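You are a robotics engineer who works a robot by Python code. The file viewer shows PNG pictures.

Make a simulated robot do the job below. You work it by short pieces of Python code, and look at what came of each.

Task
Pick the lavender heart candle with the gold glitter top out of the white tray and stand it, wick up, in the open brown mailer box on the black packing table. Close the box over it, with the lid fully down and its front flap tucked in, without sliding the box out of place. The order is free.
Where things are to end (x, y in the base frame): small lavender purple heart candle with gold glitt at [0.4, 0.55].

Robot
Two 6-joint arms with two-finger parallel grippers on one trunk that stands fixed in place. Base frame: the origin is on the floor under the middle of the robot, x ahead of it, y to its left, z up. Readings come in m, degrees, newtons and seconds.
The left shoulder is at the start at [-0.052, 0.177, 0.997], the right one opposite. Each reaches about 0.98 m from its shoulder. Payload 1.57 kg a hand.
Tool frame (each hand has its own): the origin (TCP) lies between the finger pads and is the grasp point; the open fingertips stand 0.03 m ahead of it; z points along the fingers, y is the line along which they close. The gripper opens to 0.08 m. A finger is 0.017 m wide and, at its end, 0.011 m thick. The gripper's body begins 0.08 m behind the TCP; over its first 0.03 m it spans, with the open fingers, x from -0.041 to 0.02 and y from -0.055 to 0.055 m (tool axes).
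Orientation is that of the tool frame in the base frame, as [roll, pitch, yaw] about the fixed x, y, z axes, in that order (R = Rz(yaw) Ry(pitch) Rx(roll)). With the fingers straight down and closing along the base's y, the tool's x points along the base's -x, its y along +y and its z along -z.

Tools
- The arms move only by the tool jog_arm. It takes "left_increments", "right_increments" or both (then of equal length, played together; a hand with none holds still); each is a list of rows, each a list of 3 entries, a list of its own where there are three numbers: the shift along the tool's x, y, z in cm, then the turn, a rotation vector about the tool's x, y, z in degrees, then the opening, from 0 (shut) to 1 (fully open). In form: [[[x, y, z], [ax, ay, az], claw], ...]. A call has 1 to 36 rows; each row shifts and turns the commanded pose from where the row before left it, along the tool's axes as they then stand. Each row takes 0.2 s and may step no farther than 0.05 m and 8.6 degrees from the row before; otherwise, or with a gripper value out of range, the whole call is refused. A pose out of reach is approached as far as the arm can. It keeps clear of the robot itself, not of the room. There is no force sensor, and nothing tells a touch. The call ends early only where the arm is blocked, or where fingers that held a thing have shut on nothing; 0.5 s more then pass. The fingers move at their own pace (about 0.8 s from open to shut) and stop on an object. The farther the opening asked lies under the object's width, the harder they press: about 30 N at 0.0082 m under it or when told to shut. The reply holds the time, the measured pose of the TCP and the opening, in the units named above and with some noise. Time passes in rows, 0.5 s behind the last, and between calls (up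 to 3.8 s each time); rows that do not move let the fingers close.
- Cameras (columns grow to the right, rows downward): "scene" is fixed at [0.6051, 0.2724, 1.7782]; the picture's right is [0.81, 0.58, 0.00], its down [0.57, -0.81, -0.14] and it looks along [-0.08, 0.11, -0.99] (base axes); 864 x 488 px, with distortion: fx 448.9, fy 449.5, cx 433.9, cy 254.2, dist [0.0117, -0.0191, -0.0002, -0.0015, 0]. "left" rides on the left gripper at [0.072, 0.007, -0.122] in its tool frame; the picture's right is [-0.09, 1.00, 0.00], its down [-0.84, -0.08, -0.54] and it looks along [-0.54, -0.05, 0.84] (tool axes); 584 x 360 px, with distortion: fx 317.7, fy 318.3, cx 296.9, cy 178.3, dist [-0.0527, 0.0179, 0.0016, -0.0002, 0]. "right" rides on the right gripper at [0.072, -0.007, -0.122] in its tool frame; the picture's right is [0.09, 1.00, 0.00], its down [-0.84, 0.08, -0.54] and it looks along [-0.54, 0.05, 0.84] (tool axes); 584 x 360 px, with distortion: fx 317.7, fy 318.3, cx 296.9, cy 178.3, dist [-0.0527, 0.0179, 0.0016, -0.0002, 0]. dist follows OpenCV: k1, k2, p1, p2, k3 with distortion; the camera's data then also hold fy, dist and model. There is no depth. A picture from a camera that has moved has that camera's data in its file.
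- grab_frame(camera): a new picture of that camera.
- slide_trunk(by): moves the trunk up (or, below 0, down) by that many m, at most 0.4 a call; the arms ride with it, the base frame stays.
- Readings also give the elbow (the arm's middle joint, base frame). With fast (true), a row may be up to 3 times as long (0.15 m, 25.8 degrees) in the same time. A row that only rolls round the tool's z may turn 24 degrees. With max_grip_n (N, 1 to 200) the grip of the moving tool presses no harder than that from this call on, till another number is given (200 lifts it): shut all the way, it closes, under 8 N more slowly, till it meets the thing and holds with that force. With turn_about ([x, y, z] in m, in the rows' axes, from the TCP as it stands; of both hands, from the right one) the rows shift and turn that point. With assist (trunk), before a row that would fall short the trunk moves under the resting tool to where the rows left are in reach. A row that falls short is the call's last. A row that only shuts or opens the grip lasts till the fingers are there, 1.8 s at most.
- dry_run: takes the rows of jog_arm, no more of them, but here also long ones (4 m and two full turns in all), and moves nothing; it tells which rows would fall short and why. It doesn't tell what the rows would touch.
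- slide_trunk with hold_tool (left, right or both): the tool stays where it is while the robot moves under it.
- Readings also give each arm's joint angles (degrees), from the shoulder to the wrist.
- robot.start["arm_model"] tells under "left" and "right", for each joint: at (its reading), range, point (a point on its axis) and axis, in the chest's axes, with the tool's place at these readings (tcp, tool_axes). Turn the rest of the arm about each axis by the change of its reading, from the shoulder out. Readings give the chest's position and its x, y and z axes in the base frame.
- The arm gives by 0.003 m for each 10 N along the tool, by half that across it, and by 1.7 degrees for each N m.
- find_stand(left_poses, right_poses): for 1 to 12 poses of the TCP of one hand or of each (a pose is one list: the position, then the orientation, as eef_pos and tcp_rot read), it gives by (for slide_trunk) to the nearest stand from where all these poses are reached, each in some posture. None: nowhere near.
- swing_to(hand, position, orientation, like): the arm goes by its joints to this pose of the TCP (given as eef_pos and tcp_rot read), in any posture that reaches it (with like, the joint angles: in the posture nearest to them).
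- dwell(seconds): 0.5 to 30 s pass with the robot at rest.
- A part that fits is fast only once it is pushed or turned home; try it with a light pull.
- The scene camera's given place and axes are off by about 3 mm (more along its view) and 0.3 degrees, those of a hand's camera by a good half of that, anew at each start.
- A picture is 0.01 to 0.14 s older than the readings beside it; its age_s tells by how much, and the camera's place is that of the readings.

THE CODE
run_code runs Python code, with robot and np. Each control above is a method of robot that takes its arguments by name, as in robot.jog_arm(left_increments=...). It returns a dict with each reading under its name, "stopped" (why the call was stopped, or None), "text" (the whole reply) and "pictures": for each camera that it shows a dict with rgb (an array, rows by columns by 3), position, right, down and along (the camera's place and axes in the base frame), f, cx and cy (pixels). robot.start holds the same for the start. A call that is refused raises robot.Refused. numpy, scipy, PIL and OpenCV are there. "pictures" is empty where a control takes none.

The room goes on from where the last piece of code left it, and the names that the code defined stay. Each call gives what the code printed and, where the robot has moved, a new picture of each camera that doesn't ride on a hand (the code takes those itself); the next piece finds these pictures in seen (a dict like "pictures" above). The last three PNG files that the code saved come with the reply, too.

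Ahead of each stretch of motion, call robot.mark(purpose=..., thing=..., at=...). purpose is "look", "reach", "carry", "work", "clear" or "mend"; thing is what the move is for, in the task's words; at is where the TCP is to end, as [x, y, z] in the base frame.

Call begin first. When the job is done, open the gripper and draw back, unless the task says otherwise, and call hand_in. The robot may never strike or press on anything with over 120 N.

Request:
begin()

```text
The code runs in /workdir/runs/start0.
t: 0.0
left_eef_pos: [0.2608, 0.3723, 1.1079]
left_tcp_rot: [-180.0, -0.1, -179.9]
left_gripper_width: 0.0801
left_joint angles: [36.5, -14.6, 0.0, 83.1, 4.7, 83.6, -36.8]
left_elbow: [-0.0751, 0.1237, 1.3374]
right_eef_pos: [0.507, 0.0561, 1.1697]
right_tcp_rot: [180.0, 0.0, -180.0]
right_gripper_width: 0.08
right_joint angles: [-25.1, 33.5, 0.0, 55.6, -3.4, 82.8, 25.2]
right_elbow: [0.1564, -0.0946, 1.2551]
trunk travel left (down, up): [-0.279, 0.048]
chest position: [-0.0819, 0.0001, 1.0017]
chest axes: [[0.9905, 0.0004, -0.1378], [-0.0004, 1.0, 0.0], [0.1378, 0.0001, 0.9905]]
at 0 s; pictures: scene
```

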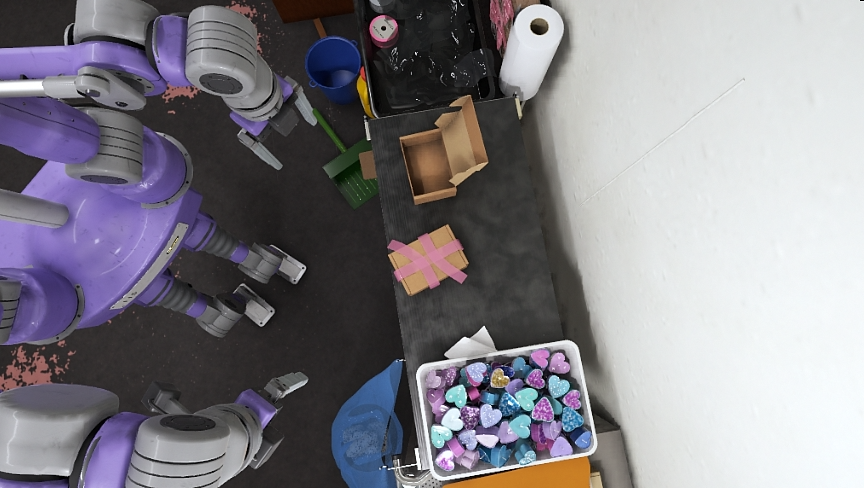

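```python
from PIL import Image
import cv2
print({k:v for k,v in robot.start.items() if k not in ('pictures','text')})
P={}
for c in ['scene','left','right']:
    r=robot.grab_frame(camera=c)
    p=r['pictures'][c]; P[c]=p
    print(c,{k:v for k,v in p.items() if k!='rgb'})
    Image.fromarray(p['rgb']).save(f'{c}0.png')
im=Image.fromarray(P['scene']['rgb'])
im.crop((370,70,530,230)).resize((960,960),Image.BICUBIC).save('box.png')
im.crop((410,320,610,488)).resize((1200,1008),Image.BICUBIC).save('tray.png')
Image.fromarray(np.vstack([P['left']['rgb'],P['right']['rgb']])).save('hands.png')
```

```text
{'stopped': None, 't': 0.0, 'left_eef_pos': [0.2608, 0.3723, 1.1079], 'left_tcp_rot': [-180.0, -0.1, -179.9], 'left_gripper_width': 0.0801, 'left_joint angles': [36.5, -14.6, 0.0, 83.1, 4.7, 83.6, -36.8], 'left_elbow': [-0.0751, 0.1237, 1.3374], 'right_eef_pos': [0.507, 0.0561, 1.1697], 'right_tcp_rot': [180.0, 0.0, -180.0], 'right_gripper_width': 0.08, 'right_joint angles': [-25.1, 33.5, 0.0, 55.6, -3.4, 82.8, 25.2], 'right_elbow': [0.1564, -0.0946, 1.2551], 'trunk travel left (down, up)': [-0.279, 0.048], 'chest position': [-0.0819, 0.0001, 1.0017], 'chest axes': [[0.9905, 0.0004, -0.1378], [-0.0004, 1.0, 0.0], [0.1378, 0.0001, 0.9905]], 'arm_model': {'left': {'at': [36.54, -14.63, 0.0, 83.06, 4.72, 83.64, -36.77], 'range': [[-129.0, 129.0], [-52.0, 84.0], [0.0, 0.0], [28.0, 167.0], [-164.0, 164.0], [-115.0, 115.0], [-172.0, 172.0]], 'point': [[0.03, 0.1766, -0.1619], [0.03, 0.1766, 0.0], [0.0091, 0.1611, 0.0996], [-0.0397, 0.1249, 0.3321], [0.213, 0.3122, 0.3703], [0.2934, 0.3717, 0.3703], [0.3023, 0.3717, 0.306]], 'axis': [[0.0, 0.0, 1.0], [0.0, 0.0, 0.0], [0.0, 0.0, 0.0], [0.0, 0.0, 0.0], [-0.8035, -0.5954, 0.0], [-0.5934, 0.8007, -0.0823], [-0.1377, -0.0003, 0.9905]],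 'slides': [False, False, False, False, False, False, False], 'tcp': [0.3236, 0.3718, 0.1524], 'tool_axes': [[-0.9905, -0.0006, -0.1377], [-0.0006, 1.0, 0.0002], [0.1377, 0.0003, -0.9905]]}, 'right': {'at': [-25.05, 33.47, 0.0, 55.62, -3.38, 82.82, 25.24], 'range': [[-129.0, 129.0], [-52.0, 84.0], [0.0, 0.0], [28.0, 167.0], [-164.0, 164.0], [-115.0, 115.0], [-172.0, 172.0]], 'point': [[0.03, -0.1766, -0.1619], [0.03, -0.1766, 0.0], [0.0815, -0.1525, 0.0859], [0.2015, -0.0964, 0.2863], [0.4384, 0.0143, 0.4652], [0.529, 0.0566, 0.4652], [0.5379, 0.0566, 0.4008]], 'axis': [[0.0, 0.0, -1.0], [0.0, 0.0, 0.0], [0.0, 0.0, 0.0], [0.0, 0.0, 0.0], [0.9059, 0.4234, 0.0], [-0.4227, 0.9044, -0.0589], [0.138, 0.0, -0.9904]], 'slides': [False, False, False, False, False, False, False], 'tcp': [0.5593, 0.0566, 0.2473], 'tool_axes': [[-0.9904, -0.0003, -0.138], [-0.0003, 1.0, -0.0001], [0.138, 0.0, -0.9904]]}}}
scene {'position': array([0.6051, 0.2724, 1.7782]), 'right': array([0.8144, 0.5803, 0.    ]), 'down': array([ 0.5748, -0.8067, -0.1374]), 'along': array([-0.0797,  0.1119, -0.9905]), 'f': 448.9, 'cx': 433.9, 'cy': 254.2, 'fy': 449.5, 'dist': array([ 0.0117, -0.0191, -0.0002, -0.0015,  0.    ]), 'model': 'radial', 'age_s': 0.047}
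left {'position': array([0.1876, 0.3788, 1.2299]), 'right': array([ 9.010e-02,  9.959e-01, -3.000e-04]), 'down': array([ 0.837 , -0.0755,  0.5418]), 'along': array([ 0.5396, -0.0492, -0.8404]), 'f': 317.7, 'cx': 296.9, 'cy': 178.3, 'fy': 318.3, 'dist': array([-0.0527,  0.0179,  0.0016, -0.0002,  0.    ]), 'model': 'radial', 'age_s': 0.04}
right {'position': array([0.434 , 0.0513, 1.291 ]), 'right': array([-9.110e-02,  9.959e-01,  4.000e-04]), 'down': array([0.8379, 0.0765, 0.5403]), 'along': array([ 0.5381,  0.0496, -0.8414]), 'f': 317.7, 'cx': 296.9, 'cy': 178.3, 'fy': 318.3, 'dist': array([-0.0527,  0.0179,  0.0016, -0.0002,  0.    ]), 'model': 'radial', 'age_s': 0.048}
at 0 s; pictures: box.png, tray.png, hands.png
```

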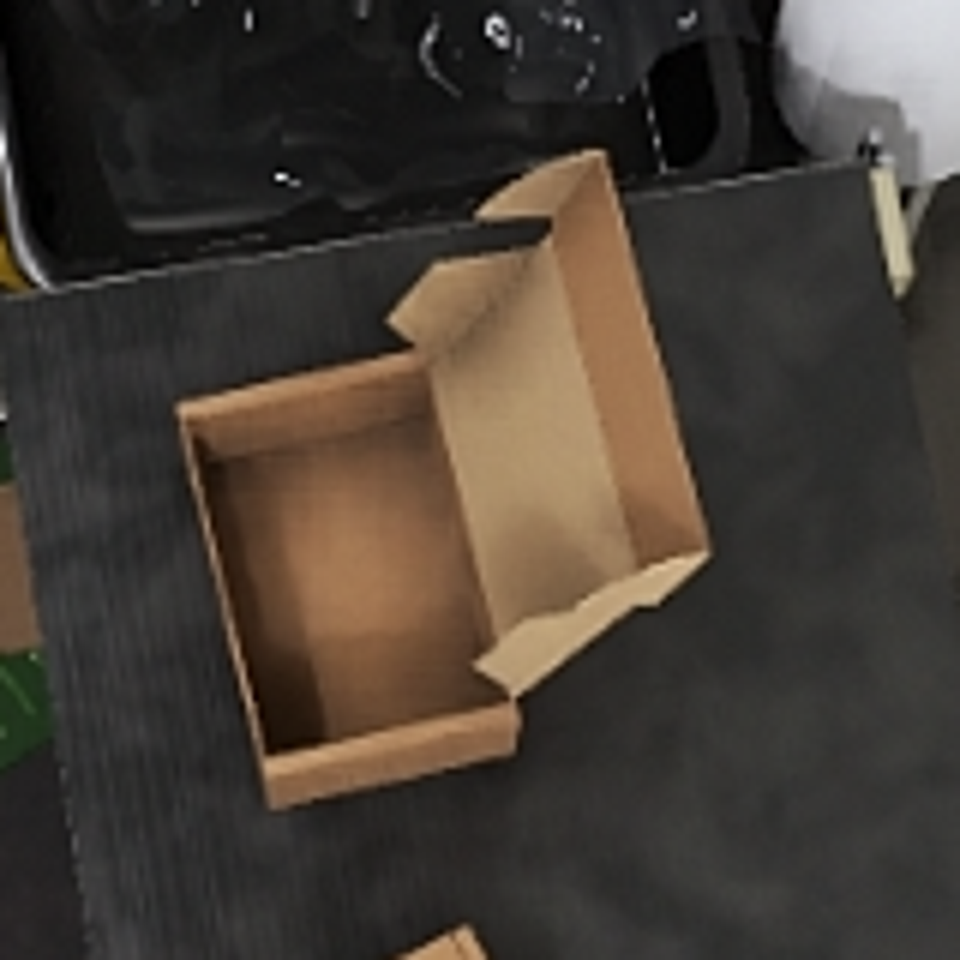

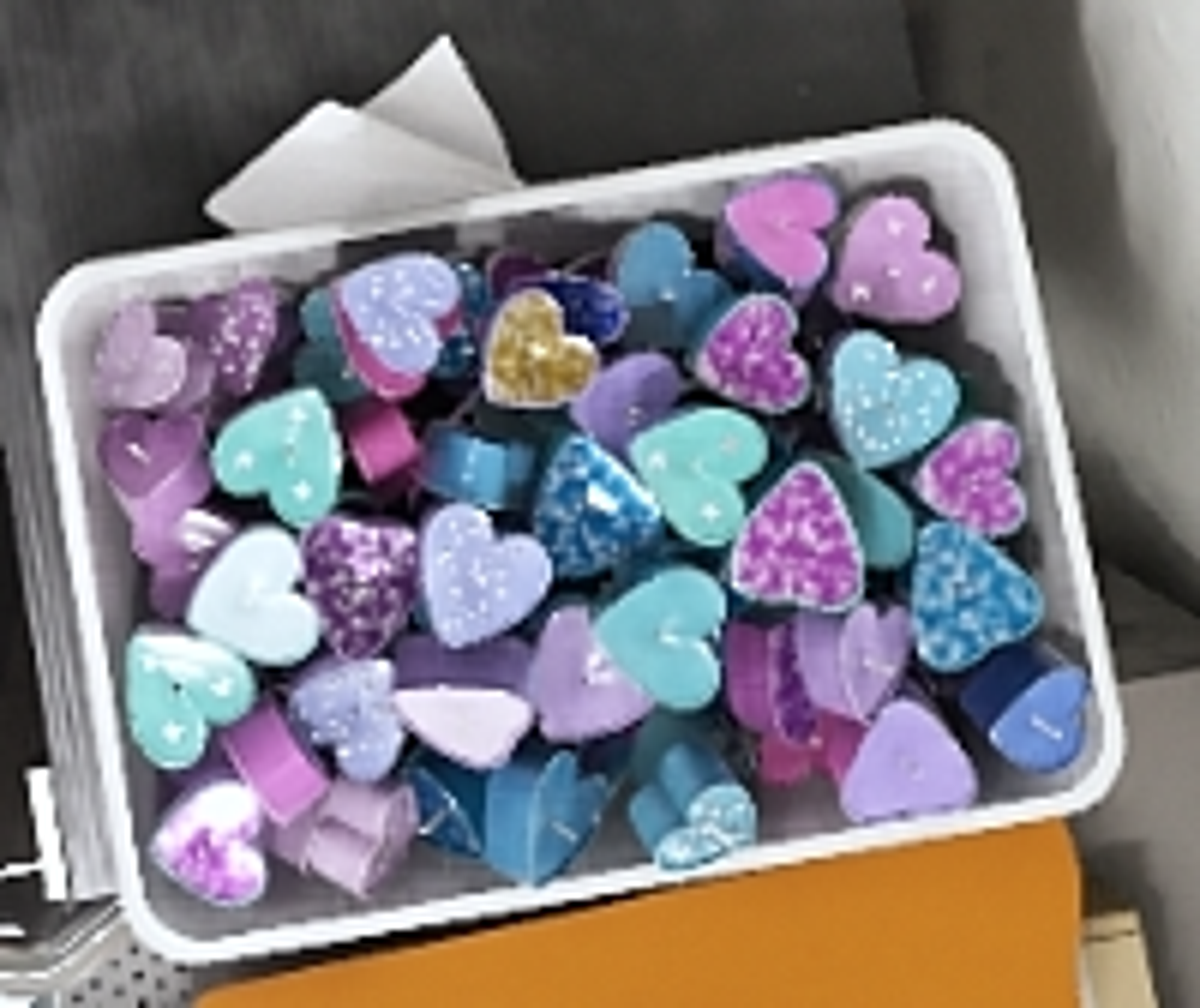

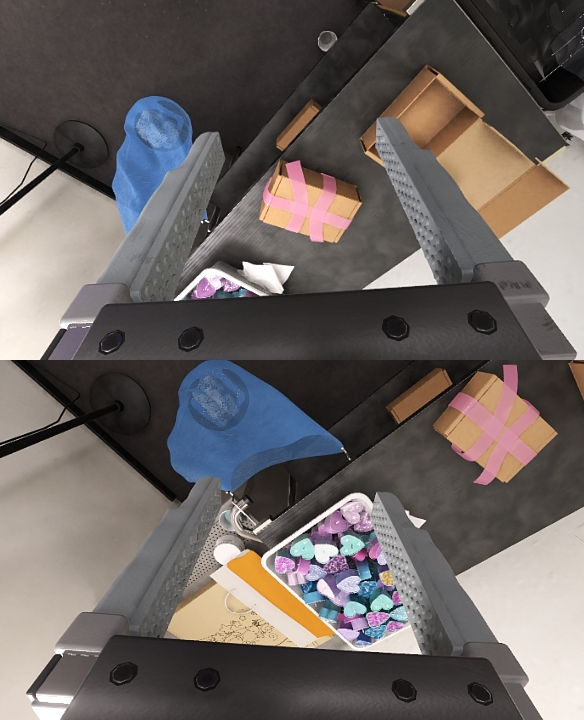

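```python
from scipy.spatial.transform import Rotation as Rot
def K(p): return np.array([[p['f'],0,p['cx']],[0,p['fy'],p['cy']],[0,0,1]])
def RC(p): return np.array([p['right'],p['down'],p['along']]).T
def ray(p,uv):
    n=cv2.undistortPoints(np.array([[uv]],float),K(p),np.array(p['dist']))[0,0]
    d=RC(p)@np.array([n[0],n[1],1]); return np.array(p['position']),d/np.linalg.norm(d)
def atz(p,uv,z):
    o,d=ray(p,uv); return o+d*(z-o[2])/d[2]
def proj(p,X):
    X=np.atleast_2d(np.array(X,float)); c=(X-p['position'])@np.linalg.inv(RC(p)).T
    return cv2.projectPoints(c,np.zeros(3),np.zeros(3),K(p),np.array(p['dist']))[0][:,0]
def tri(*obs):
    A=np.zeros((3,3));b=np.zeros(3)
    for p,uv in obs:
        o,d=ray(p,uv);M=np.eye(3)-np.outer(d,d);A+=M;b+=M@o
    X=np.linalg.solve(A,b)
    return X.round(4),[(proj(p,X)[0]-uv).round(1) for p,uv in obs]
from PIL import ImageDraw
def crop(p,box,s,name,pts=None,grid=10,lines=None):
    im=Image.fromarray(p['rgb']).crop(box).resize(((box[2]-box[0])*s,(box[3]-box[1])*s),Image.BICUBIC)
    d=ImageDraw.Draw(im)
    T=lambda u,v:((u-box[0]+.5)*s,(v-box[1]+.5)*s)
    if grid:
        for u in range(-(-box[0]//grid)*grid,box[2],grid):
            x,_=T(u,0); d.line([(x,0),(x,8)],fill='yellow'); d.text((x+2,8),str(u),fill='yellow')
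        for v in range(-(-box[1]//grid)*grid,box[3],grid):
            _,y=T(0,v); d.line([(0,y),(8,y)],fill='yellow'); d.text((10,y-4),str(v),fill='yellow')
    if pts is not None:
        for u,v in proj(p,pts):
            x,y=T(u,v); d.ellipse([x-3,y-3,x+3,y+3],outline='red')
    if lines is not None:
        for L in lines:
            d.line([T(u,v) for u,v in proj(p,L)],fill=(0,255,0))
    im.save(name)
crop(P['left'],(340,50,584,250),5,'a.png')
crop(P['scene'],(385,85,505,215),8,'b.png')
crop(P['right'],(250,120,450,300),5,'c.png')
```

```text
at 0 s; pictures: a.png, b.png, c.png
```

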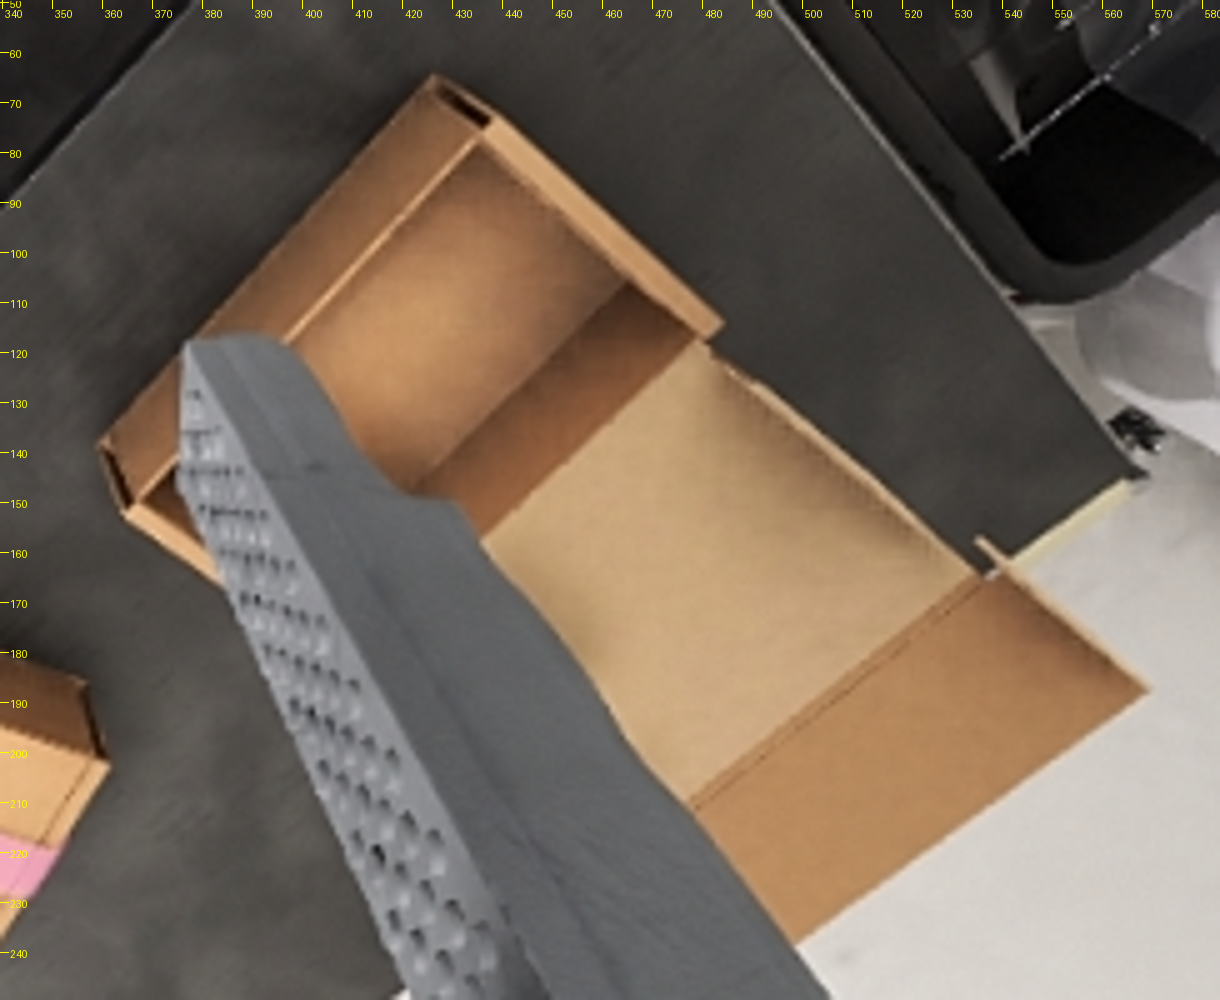

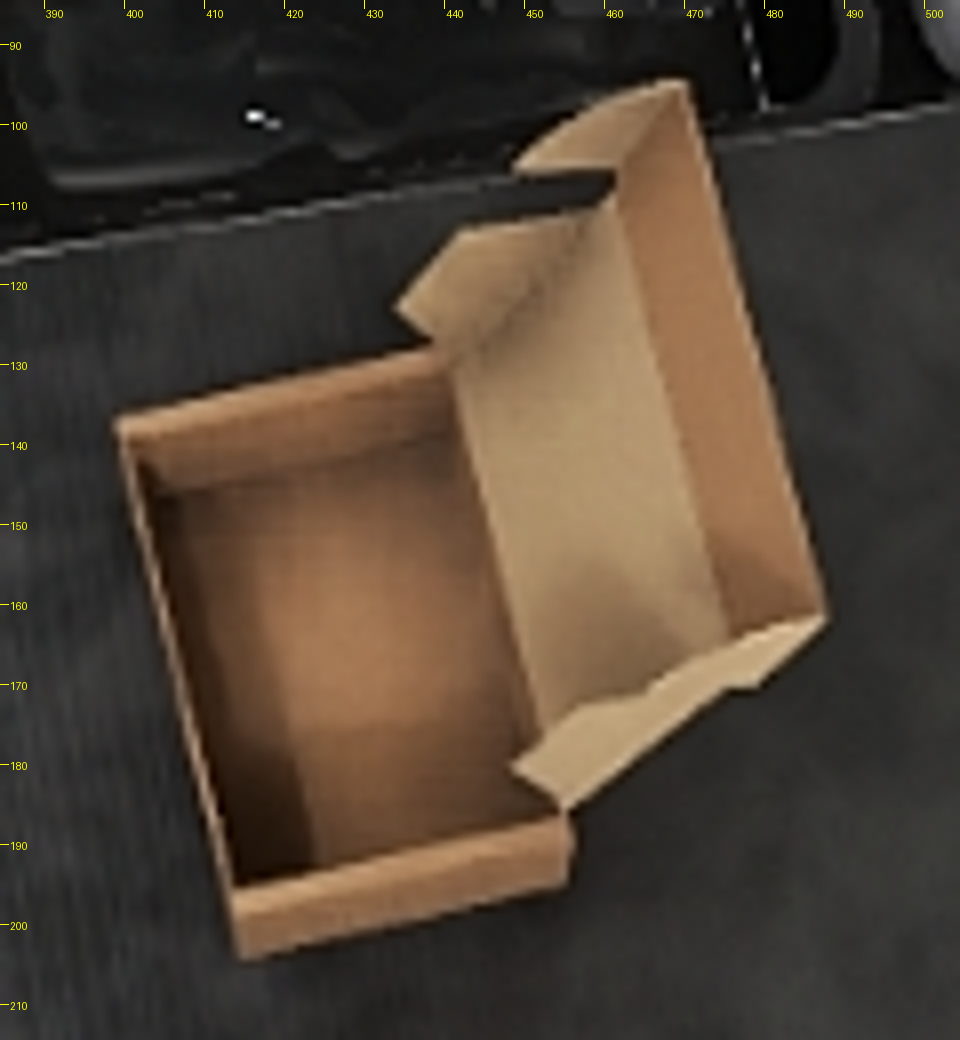

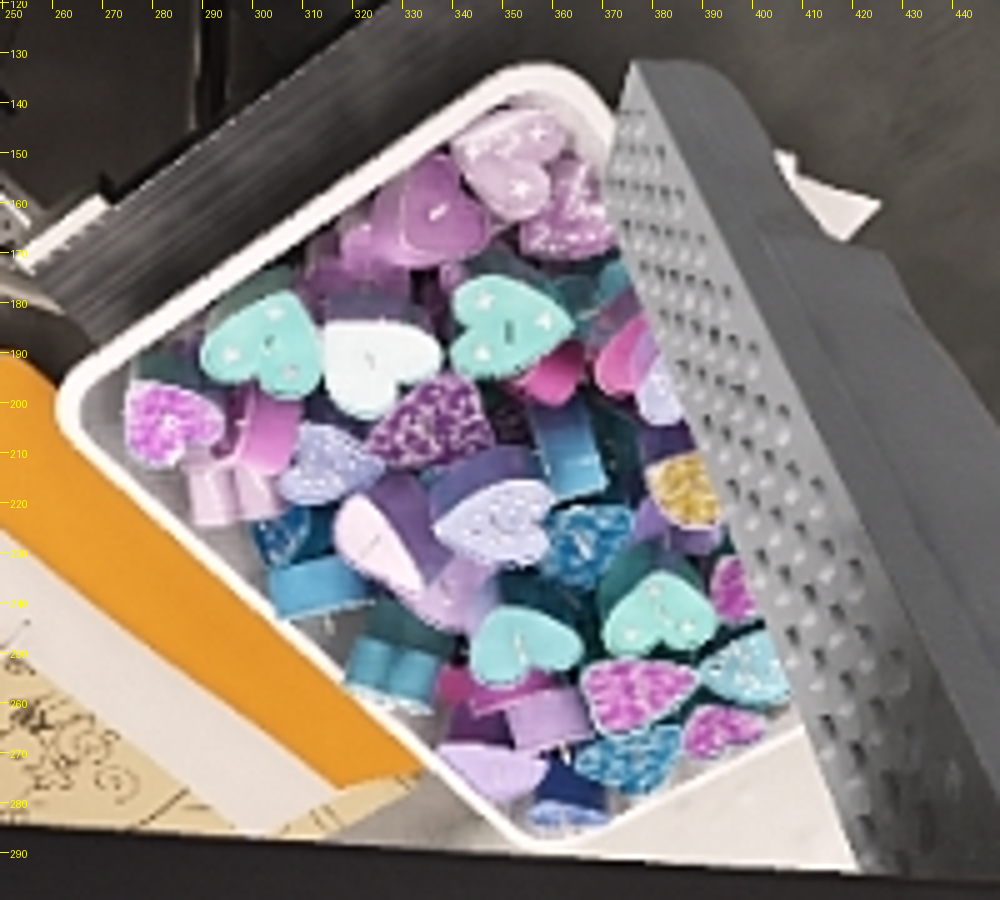

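```python
S,L,R_=P['scene'],P['left'],P['right']
np.set_printoptions(suppress=True,precision=4)
pts={'front top far':((398.7,136.7),(438,73)),
'front top near':((413.5,198.5),(364,152.5)),
'front bot near':((414.5,204.7),(358.5,138.5)),
'back top far':((440,127.5),(484.5,114)),
'lid edge far':((461.3,109.5),(537,164.5)),
'flap tip far':((470.3,94.3),(569.5,187.5)),
'ear tip far':((448.3,105.5),(535,157)),
'table corner':((515,95),(567,144)),
}
for k,(a,b) in pts.items(): print(k,tri((S,a),(L,b)))
print('gold',tri((S,(499.5,378.5)),(R_,(388,218))))
print('teal',tri((S,(457,395.5)),(R_,(351,185))))
print('teal',tri((S,(439.5,434.5)),(R_,(303,188))))
print('teal',tri((S,(521,426)),(R_,(354,248))))
print('teal',tri((S,(526,398)),(R_,(381,242))))
```

```text
front top far (array([0.3088, 0.552 , 0.8143]), [array([-0. ,  0.1]), array([ 0.2, -0. ])])
front top near (array([0.4188, 0.4571, 0.8129]), [array([ 0.2, -0.3]), array([-0.6, -0. ])])
front bot near (array([0.4197, 0.4566, 0.7632]), [array([ 0.3, -0.5]), array([-0.8, -0. ])])
back top far (array([0.3714, 0.6248, 0.8142]), [array([ 0.1, -0.4]), array([-0.8,  0.1])])
lid edge far (array([0.4049, 0.6519, 0.9012]), [array([ 0.2, -1.3]), array([-2.5,  0.3])])
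flap tip far (array([0.4117, 0.668 , 0.9424]), [array([ 0., -0.]), array([-0.1,  0. ])])
ear tip far (array([0.3832, 0.6346, 0.9179]), [array([ 0.1, -0.3]), array([-0.7,  0.1])])
table corner (array([0.4593, 0.8124, 0.7625]), [array([-0.1,  0.6]), array([ 1.1, -0.2])])
gold (array([0.7841, 0.2484, 0.8514]), [array([0. , 0.3]), array([ 0.2, -0.1])])
teal (array([0.7346, 0.172 , 0.8315]), [array([-0. , -1.1]), array([-1.1,  0.7])])
teal (array([0.7501, 0.0892, 0.8289]), [array([ 0.1, -1.2]), array([-1.1,  0.6])])
teal (array([0.8695, 0.2002, 0.8471]), [array([ 0. , -1.5]), array([-1.3,  0.7])])
teal (array([0.848 , 0.2496, 0.8478]), [array([-0.1, -0.9]), array([-0.8,  0.5])])
at 0 s; pictures: none, as the robot has not moved
```

```python
def avg(c,n=8):
    ps=[robot.grab_frame(camera=c)['pictures'][c] for _ in range(n)]
    p=dict(ps[-1]); p['rgb']=np.mean([q['rgb'] for q in ps],0).round().astype(np.uint8)
    for k in ['position','right','down','along']: p[k]=np.mean([q[k] for q in ps],0)
    return p
S=avg('scene');L=avg('left');R_=avg('right')
S0,L0,R0=S,L,R_
crop(S,(465,345,535,415),14,'a.png',grid=5)
for yaw in [0,45,90,135,180,-135,-90,-45]:
    print(yaw, robot.find_stand(left_poses=[[0.784,0.248,0.86,180,0,yaw]])['text'], '|', robot.find_stand(right_poses=[[0.784,0.248,0.86,180,0,yaw]])['text'])
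print(robot.grab_frame(camera='scene')['text'])
```

```text
0 by: None | by: None
45 by: None | by: None
90 by: None | by: None
135 by: None | by: None
180 by: None | by: None
-135 by: None | by: None
-90 by: None | by: None
-45 by: None | by: None
taken
at 0 s; pictures: scene, a.png
```

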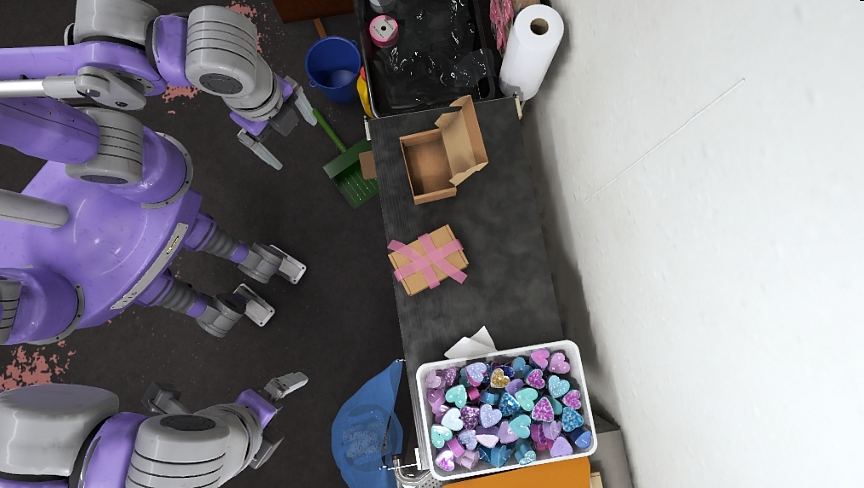

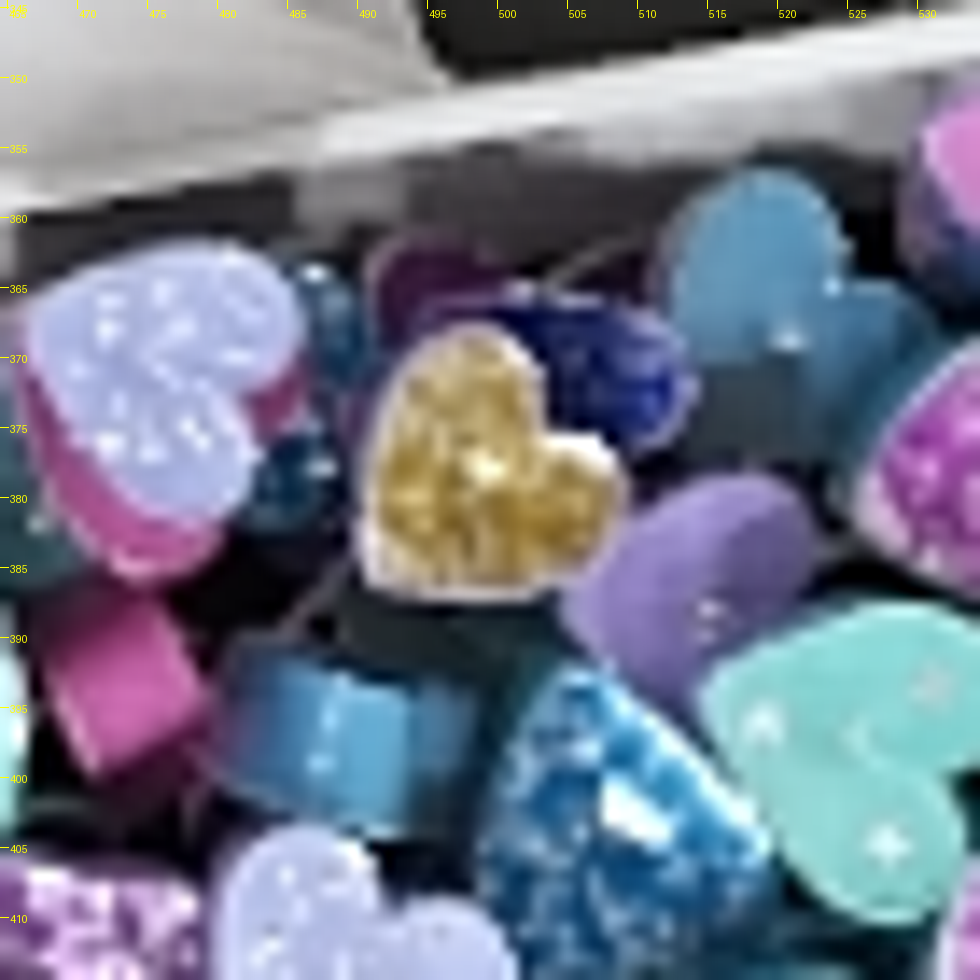

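```python
def Rtool(az,tilt,flip=False,roll=0):
    # fingers lean 'tilt' deg from straight down toward azimuth az; closing axis horizontal
    a,t=np.radians([az,tilt])
    z=np.array([np.cos(a)*np.sin(t),np.sin(a)*np.sin(t),-np.cos(t)])
    y=np.array([-np.sin(a),np.cos(a),0])*(-1 if flip else 1)
    return np.array([np.cross(y,z),y,z]).T@Rot.from_euler('z',roll,degrees=True).as_matrix()
def rpy(R): return Rot.from_matrix(R).as_euler('xyz',degrees=True)
def pose(p,R): return [float(x) for x in list(p)+list(rpy(R))]
for uv in [(490.3,386.2),(503.3,375.3),(498.5,367.5),(509.3,379.5),(499.3,377.8)]: print(atz(S,uv,0.85))
for flip in [False,True]:
  for t in [10,15,20,25,30,35,40,50]:
    Rr=Rtool(-15,t,flip); p=np.array([0.784,0.248,0.84])-0.02*Rr[:,2]
    print(flip,t,robot.find_stand(left_poses=[pose(p,Rr)])['text'],'|',robot.find_stand(right_poses=[pose(p,Rr)])['text'])
```

```text
[0.7775 0.2256 0.85  ]
[0.7868 0.2583 0.85  ]
[0.7703 0.2653 0.85  ]
[0.8012 0.2585 0.85  ]
[0.7829 0.2496 0.85  ]
False 10 by: None | by: None
False 15 by: None | by: None
False 20 by: None | by: None
False 25 by: None | by: None
False 30 by: None | by: None
False 35 by: 0.0 | by: None
False 40 by: 0.0 | by: None
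False 50 by: 0.0 | by: None
True 10 by: None | by: None
True 15 by: None | by: None
True 20 by: None | by: None
True 25 by: None | by: None
True 30 by: None | by: None
True 35 by: 0.0 | by: None
True 40 by: 0.0 | by: None
True 50 by: 0.0 | by: None
at 0 s; pictures: scene
```

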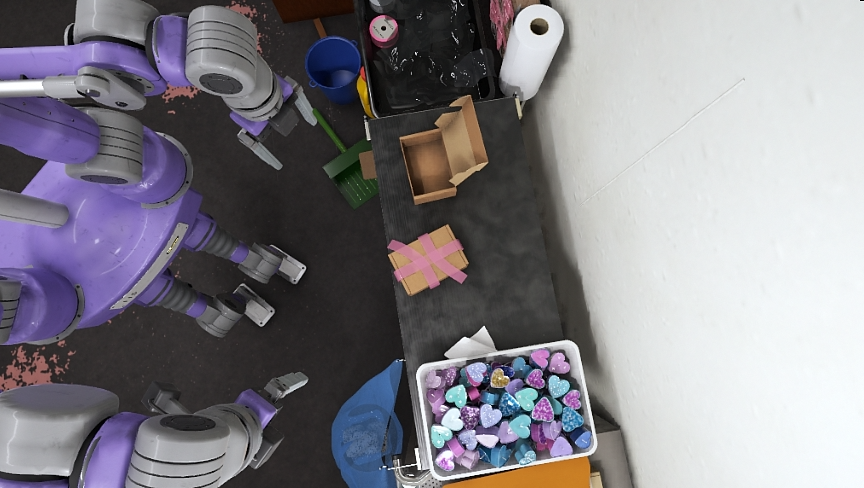

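```python
from scipy.spatial.transform import Slerp
from scipy.interpolate import PchipInterpolator, CubicSpline
last=dict(robot.start)
def cur(h): return np.array(last[h+'_eef_pos']),Rot.from_euler('xyz',last[h+'_tcp_rot'],degrees=True).as_matrix()
CMD={h:list(cur(h))+[1.0] for h in ['left','right']}
def ik(h,p,R):
    C=np.array(last['chest axes']).T; c=np.array(last['chest position'])
    Rc=C.T@R; W=C.T@(np.array(p)-c)-0.22*Rc[:,2]
    sh=np.array([0.03,0.1766 if h=='left' else -0.1766,0]); d=W-sh
    az=np.arctan2(d[1],d[0]); r=np.hypot(d[0],d[1])-0.1; D=np.hypot(r,d[2]); a,b=0.3433,0.3168
    if D>a+b: return None
    th=np.arctan2(r,d[2]); q2=th-np.arccos((a*a+D*D-b*b)/(2*a*D)); q4=th+np.arccos((b*b+D*D-a*a)/(2*b*D))
    er=np.array([np.cos(az),np.sin(az),0]); et=np.array([-np.sin(az),np.cos(az),0]); ez=np.array([0,0,1.])
    z=Rc[:,2]; q6=np.arccos(z@er); q5=np.arctan2(-z@et,-z[2])
    ax6=np.cross(er,z); ax6/=np.linalg.norm(ax6)
    q7=np.arctan2(np.cross(ax6,Rc[:,1])@(-z),ax6@Rc[:,1])
    el=sh+a*(np.sin(q2)*er+np.cos(q2)*ez)
    return dict(q=np.degrees([az,q2,q4,q5,q6,q7]).round(1),D=round(D,3),elbow=c+C@el,w0=c+C@(W-0.1*er),w=c+C@W)
def path(h,wps,vmax=0.04,wmax=7.0,n=None,nmin=2):
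    # wps: list of (p,R,g); smooth curve through them, eased at both ends
    W=[tuple(CMD[h])]+[(np.array(p,float),R,g) for p,R,g in wps]
    seg=[max(np.linalg.norm(b[0]-a[0])/vmax,np.degrees(Rot.from_matrix(a[1].T@b[1]).magnitude())/wmax,1e-3) for a,b in zip(W,W[1:])]
    s=np.r_[0,np.cumsum(seg)]
    fp=PchipInterpolator(s,np.array([w[0] for w in W])); fr=Slerp(s,Rot.from_matrix([w[1] for w in W]))
    if n is None: n=max(nmin,int(np.ceil(s[-1]+1.6)))
    wt=np.minimum(1,np.minimum(np.arange(1,n+1),np.arange(n,0,-1))/2.5)
    t=np.clip(np.cumsum(wt)/wt.sum()*s[-1],0,s[-1])
    return [(fp(x),fr(x).as_matrix(),float(np.interp(x,s,[w[2] for w in W]))) for x in t]
def rows(h,poses):
    p,R,_=CMD[h]; out=[]
    for q,Q,g in poses:
        out.append([[float(x) for x in R.T@(q-p)*100],[float(x) for x in Rot.from_matrix(R.T@Q).as_rotvec(degrees=True)],float(g)]); p,R=q,Q
    return out
def dry(**kw):
    print(robot.dry_run(**{h+'_increments':rows(h,ps) for h,ps in kw.items()})['text'])
def go(left=None,right=None,**opt):
    global last
    kw={h:ps for h,ps in (('left',left),('right',right)) if ps}
    r=robot.jog_arm(**{h+'_increments':rows(h,ps) for h,ps in kw.items()},**opt)
    last.update({k:v for k,v in r.items() if k!='pictures'})
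    print('stopped:',r['stopped'],'t',r['t'],'chest',r.get('chest position'))
    for h,ps in kw.items():
        CMD[h]=list(ps[-1]); p,R=cur(h)
        print(h,p,r[h+'_tcp_rot'],'w',r[h+'_gripper_width'],'err mm',((p-CMD[h][0])*1000).round(1),'deg',Rot.from_matrix(R@CMD[h][1].T).as_rotvec(degrees=True).round(2),'q',r[h+'_joint angles'])
    if r['stopped']: print(r['text'])
    return r
Rg=Rtool(-16,36); Cc=np.array([0.784,0.247,0.841])
pg=Cc-0.02*Rg[:,2]
pre=pg-0.075*Rg[:,2]+[0,0,0.015]
print(pre,ik('left',pre,Rg),ik('left',pg,Rg),ik('left',*cur('left')),sep='\n')
pa=path('left',[(pre,Rg,0.75)])
print(len(pa)); dry(left=pa)
for p,R,g in pa[::2]:
    k=ik('left',p,R); print(p,k['q'],k['w'],k['elbow'])
print('tray rim',tri((S,(420,367)),(R_,(357,133))),tri((S,(436,477.5)),(R_,(261,200))))
```

```text
[0.7303 0.2624 0.9329]
{'q': array([ 10.8,  43.1,  98.6,  21.5,  51. , -35.2]), 'D': np.float64(0.584), 'elbow': array([0.2106, 0.2207, 1.214 ]), 'w0': array([0.5088, 0.2793, 1.1244]), 'w': array([0.6061, 0.298 , 1.1109])}
{'q': array([  9. ,  56.3, 100.3,  20.1,  50.4, -33. ]), 'D': np.float64(0.612), 'elbow': array([0.2535, 0.2215, 1.1472]), 'w0': array([0.5506, 0.2702, 1.0488]), 'w': array([0.6485, 0.2859, 1.0352])}
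{'q': array([ 36.4, -14.4,  83.1,   4.7,  83.7, -36.6]), 'D': np.float64(0.436), 'elbow': array([-0.0743,  0.1261,  1.3364]), 'w0': array([0.1815, 0.3129, 1.339 ]), 'w': array([0.2612, 0.3723, 1.3279])}
15
every row is in reach
[0.2748 0.369  1.1027] [ 35.  -13.3  84.1   5.2  82.8 -35.7] [0.2711 0.3696 1.3227] [-0.0702  0.1315  1.3374]
[0.3379 0.3543 1.0792] [ 29.3  -7.7  88.5   7.6  78.6 -32.6] [0.3158 0.3579 1.2981] [-0.0453  0.1541  1.3401]
[0.408  0.3379 1.053 ] [ 24.1  -0.6  93.1   9.9  73.6 -30.5] [0.3658 0.3456 1.2688] [-0.0081  0.1753  1.338 ]
[0.478  0.3214 1.0269] [ 20.    7.4  96.9  12.1  68.6 -29.7] [0.4164 0.3341 1.2377] [0.0359 0.192  1.329 ]
[0.5481 0.305  1.0008] [ 16.7  16.2  99.6  14.3  63.6 -30. ] [0.4677 0.3233 1.2047] [0.0839 0.2043 1.3115]
[0.6182 0.2886 0.9747] [ 14.1  25.7 100.9  16.7  58.6 -31.3] [0.52   0.3132 1.17  ] [0.1333 0.213  1.2841]
[0.6883 0.2722 0.9485] [ 11.9  36.1 100.3  19.5  53.8 -33.5] [0.5734 0.3036 1.1335] [0.1821 0.2185 1.2449]
[0.7303 0.2624 0.9329] [ 10.8  43.1  98.6  21.5  51.  -35.2] [0.6061 0.298  1.1109] [0.2106 0.2207 1.214 ]
tray rim (array([0.6424, 0.1701, 0.813 ]), [array([0. , 0.2]), array([ 0.2, -0.1])]) (array([0.7952, 0.0147, 0.8129]), [array([ 0.3, -1.3]), array([-1.3,  0.5])])
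at 0 s; pictures: scene
```

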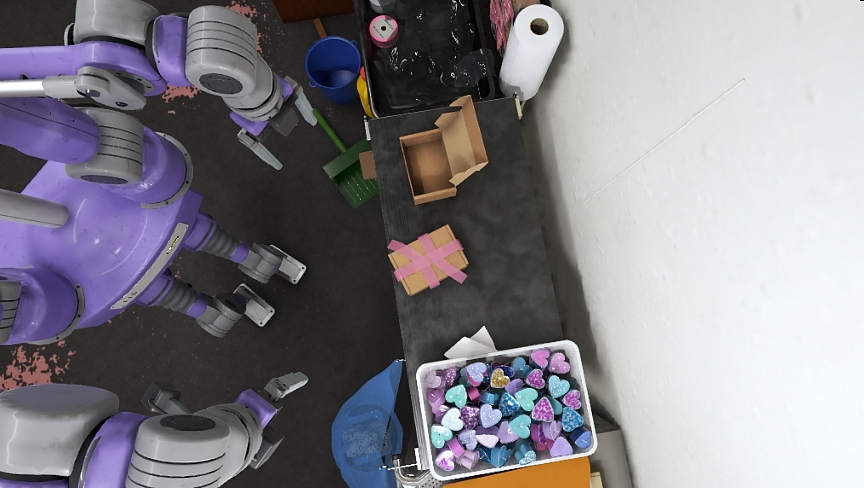

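```python
dry(left=pa+[(pg+[0.003,0,-0.003],Rg,0.75)])
robot.mark(purpose='reach',thing='lavender heart candle with the gold glitter top',at=[float(x) for x in pg])
go(left=pa)
L1=avg('left');S1=avg('scene');R1=avg('right')
crop(L1,(0,0,584,360),2,'a.png',grid=20,pts=[[0.7829,0.2496,0.85]])
c=proj(L1,Cc)[0].astype(int);print(c)
crop(L1,(c[0]-80,max(0,c[1]-60),c[0]+80,c[1]+60),7,'b.png',pts=[[0.7775,0.2256,0.85],[0.7868,0.2583,0.85],[0.7703,0.2653,0.85],[0.8012,0.2585,0.85],[0.7829,0.2496,0.85]])
```

```text
every row is in reach
stopped: None t 3.8 chest [-0.0818, 0.0001, 1.0017]
left [0.7312 0.2598 0.9328] [180.0, 35.9, 163.9] w 0.059 err mm [ 0.9 -2.6 -0.1] deg [ 0.03  0.1  -0.1 ] q [10.6, 43.1, 0.0, 98.7, 21.4, 51.0, -35.1]
[299  79]
at 4 s; pictures: scene, a.png, b.png
```

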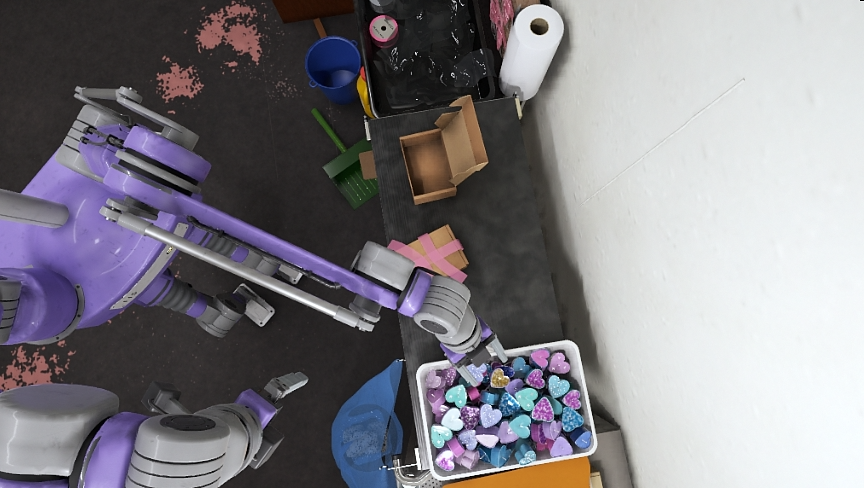

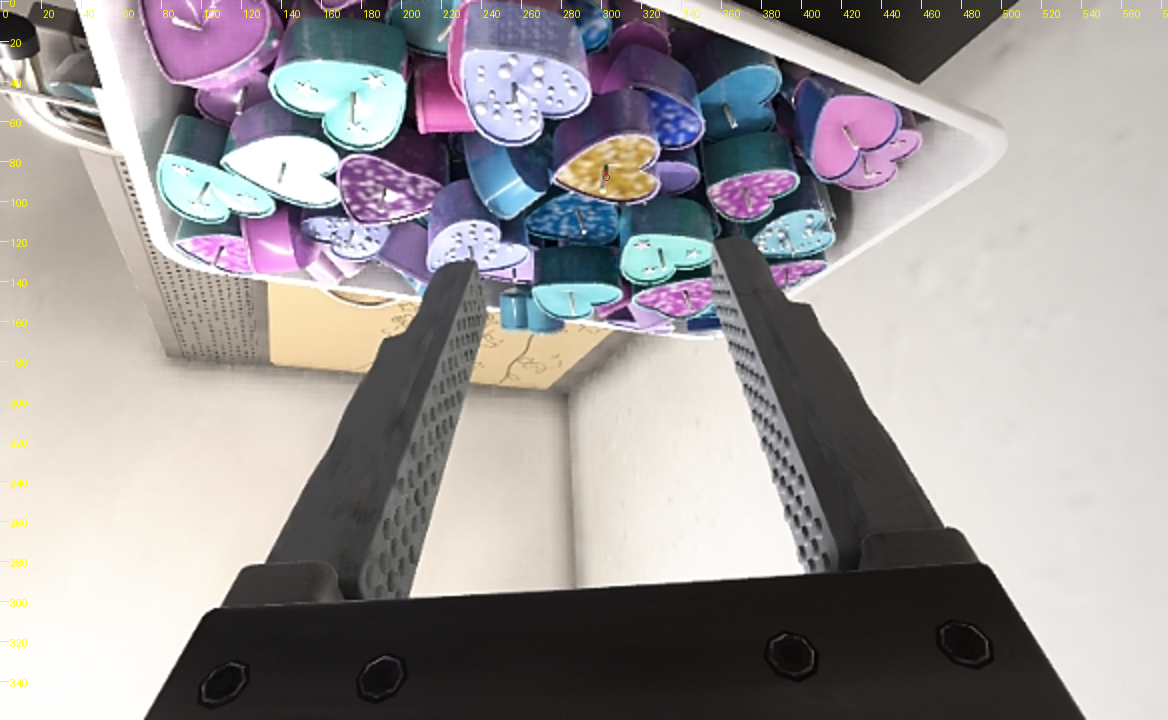

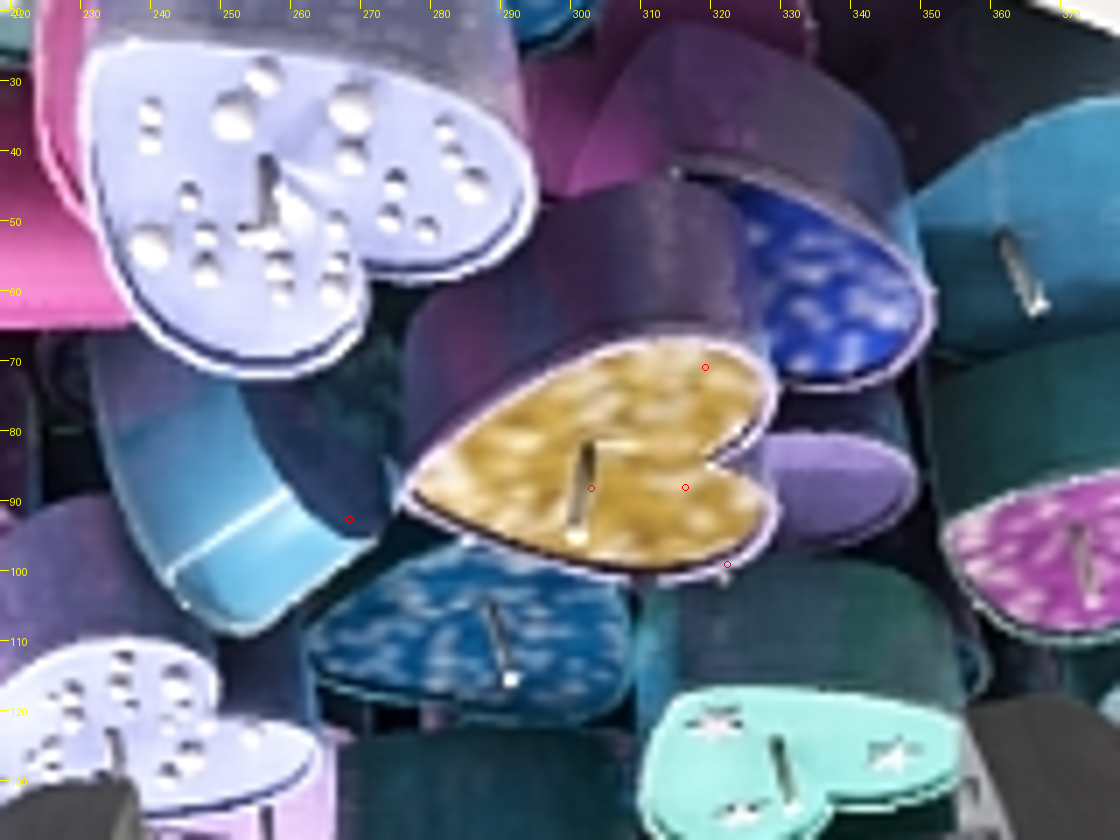

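```python
for k,(a,b) in {'tip':((490.6,386.0),(275.5,89.5)),'notch':((503.3,375.3),(320.5,84.5)),'wick top':((499.3,377.8),(301,95)),
 'lav notch':((481.7,372.8),(270,56)),'lav tip':((466,367),(230.5,26)),'purple glitter tip':((525.7,380.5),(353.5,96))}.items(): print(k,tri((S1,a),(L1,b)))
print(L1['position'],L1['along'],L1['right'])
def ortho(p,c,half,z,res=0.0001):
    n=int(2*half/res); g=(np.arange(n)-n/2)*res
    X=np.stack([c[0]+np.tile(g,(n,1)),c[1]-np.tile(g[:,None],(1,n)),np.full((n,n),z)],-1).reshape(-1,3)
    uv=proj(p,X).reshape(n,n,2).astype(np.float32)
    im=cv2.remap(p['rgb'],uv[...,0],uv[...,1],cv2.INTER_CUBIC)
    for i in range(0,n,100):
        for j in range(0,n,100): cv2.drawMarker(im,(i,j),(255,0,0),cv2.MARKER_CROSS,6)
    return im
Image.fromarray(np.hstack([ortho(p,(0.78,0.25),0.04,0.847) for p in (S1,L1)])).save('a.png')
crop(R1,(360,195,410,245),16,'b.png',grid=5,pts=[[0.7829,0.2496,0.847]])
```

```text
tip (array([0.7792, 0.2281, 0.8468]), [array([ 0.9, -0.5]), array([-3. , -0.1])])
notch (array([0.7878, 0.2597, 0.8467]), [array([ 0.6, -0.5]), array([-2.1,  0.2])])
wick top (array([0.7815, 0.2491, 0.8565]), [array([-0.3,  0.2]), array([ 1.1, -0. ])])
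lav notch (array([0.75  , 0.2381, 0.8444]), [array([ 0.6, -0.3]), array([-2.2, -0.1])])
lav tip (array([0.7175, 0.2292, 0.8469]), [array([ 0.7, -0.3]), array([-2.8, -0.5])])
purple glitter tip (array([0.8338, 0.2769, 0.8313]), [array([ 0.3, -0.3]), array([-1. ,  0.1])])
[0.6072 0.3024 0.9885] [ 0.8801 -0.3063 -0.3629] [0.3481 0.9359 0.0542]
at 4 s; pictures: a.png, b.png
```

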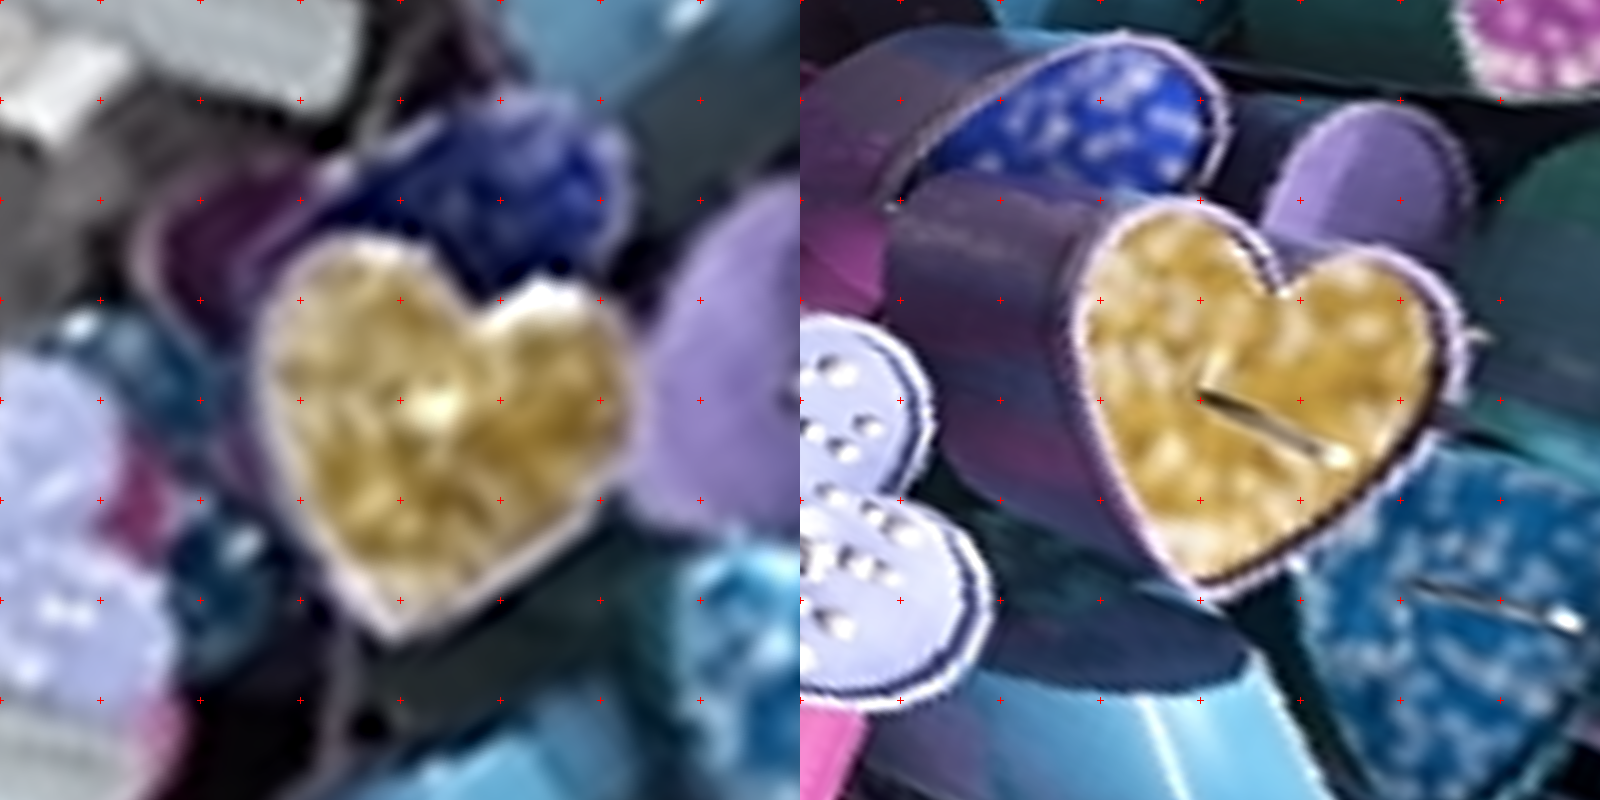

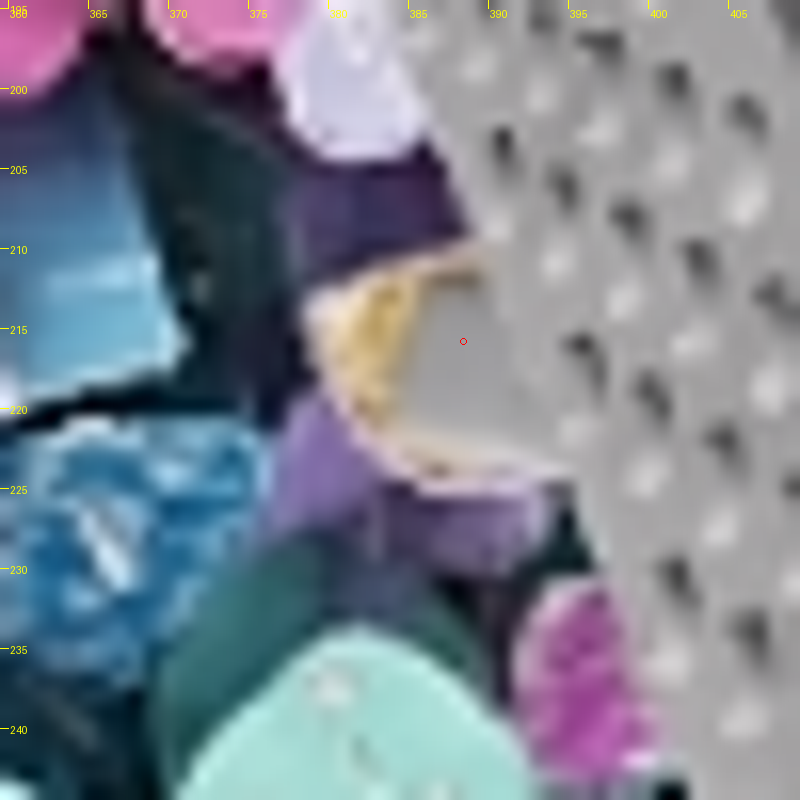

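```python
ax=np.array([np.cos(np.radians(76)),np.sin(np.radians(76)),0]); fw=np.array([ax[1],-ax[0],0])
C0=np.array([0.7845,0.2488,0])
Sx=dict(S1); Sx['position']=S1['position']+[0.001,0.003,0]
def loc(X): return np.array([(X-C0)@fw,(X-C0)@ax,X[2]])
for k,(a,b) in {'tip':((490.6,386.0),(275.5,89.5)),'notch':((503.3,375.3),(320.5,84.5)),'lobe1':((500.5,368.8),(329.5,74)),'lobe2':((508,377),(329.5,91)),
 'blue a':((491.5,393),(272,95)),'blue b':((491.5,404),(250,109)),'blue near':((481,400),(232,72)),'blue near2':((482,390),(253,72)),'dkblue':((513.5,370),(351.5,63)),'blue glitter tip':((505.5,392.5),(286,95))}.items():
    X,e=tri((Sx,a),(L1,b)); print(k,loc(X),e)
print('with right cam')
for k,(a,b) in {'tip':((490.6,386.0),(378.5,213.5)),'blue a':((492.5,393),(370.8,216.5))}.items():
    X,e=tri((Sx,a),(R1,b)); print(k,loc(X),e)
for uv in [(480.5,390),(484,390.5),(487,392),(490,392.7),(493,393),(498,393)]: print(uv,loc(atz(Sx,uv,0.835)))
def gam(p,g=0.55):
    q=dict(p); q['rgb']=(255*(p['rgb']/255.)**g).astype(np.uint8); return q
def fingers(p,R,w):
    out=[]
    for s in (1,-1):
        c=[p+R@np.array([x,s*(w/2+y),0.03]) for x,y in [(-.0085,0),(.0085,0),(.0085,.011),(-.0085,.011),(-.0085,0)]]
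        out.append(c)
    return out
Rg=Rtool(-14,36); pg=C0+0.005*fw+[0,0,0.835]-0.03*Rg[:,2]
crop(gam(L1),(215,35,365,125),8,'a.png',lines=fingers(pg,Rg,0.046))
crop(gam(Sx),(470,355,525,410),18,'b.png',grid=5,lines=fingers(pg,Rg,0.046))
crop(gam(R1),(345,190,405,240),16,'c.png',grid=5,lines=fingers(pg,Rg,0.046))
```

```text
tip [-0.0002 -0.0197  0.8471] [array([ 0.2, -0.1]), array([-0.8, -0. ])]
notch [0.0008 0.013  0.8466] [array([-0.,  0.]), array([ 0.1, -0. ])]
lobe1 [-0.013   0.0182  0.8494] [array([ 0.4, -0.4]), array([-1.6,  0.2])]
lobe2 [0.0094 0.0185 0.8466] [array([ 0.2, -0.2]), array([-0.7,  0.1])]
blue a [ 0.0125 -0.0261  0.8418] [array([ 0.9, -0.5]), array([-2.7, -0.1])]
blue b [ 0.0276 -0.0435  0.8423] [array([-0.6,  0.3]), array([1.7, 0.1])]
blue near [ 0.0136 -0.0551  0.8149] [array([-0.5,  0.2]), array([1.3, 0.2])]
blue near2 [-0.0021 -0.0371  0.8303] [array([ 0.8, -0.4]), array([-2.6, -0.2])]
dkblue [0.0113 0.0377 0.8219] [array([ 0.2, -0.2]), array([-0.8,  0.1])]
blue glitter tip [ 0.0316 -0.0106  0.8304] [array([-2. ,  1.3]), array([6. , 0.1])]
with right cam
tip [-0.0009 -0.02    0.8479] [array([-0. , -0.2]), array([-0.2,  0.1])]
blue a [ 0.0134 -0.0265  0.8421] [array([0., 0.]), array([ 0., -0.])]
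(480.5, 390) [-0.0055 -0.0412  0.835 ]
(484, 390.5) [-0.0001 -0.0364  0.835 ]
(487, 392) [ 0.0061 -0.0337  0.835 ]
(490, 392.7) [ 0.0111 -0.03    0.835 ]
(493, 393) [ 0.0155 -0.0258  0.835 ]
(498, 393) [ 0.0221 -0.018   0.835 ]
at 4 s; pictures: a.png, b.png, c.png
```

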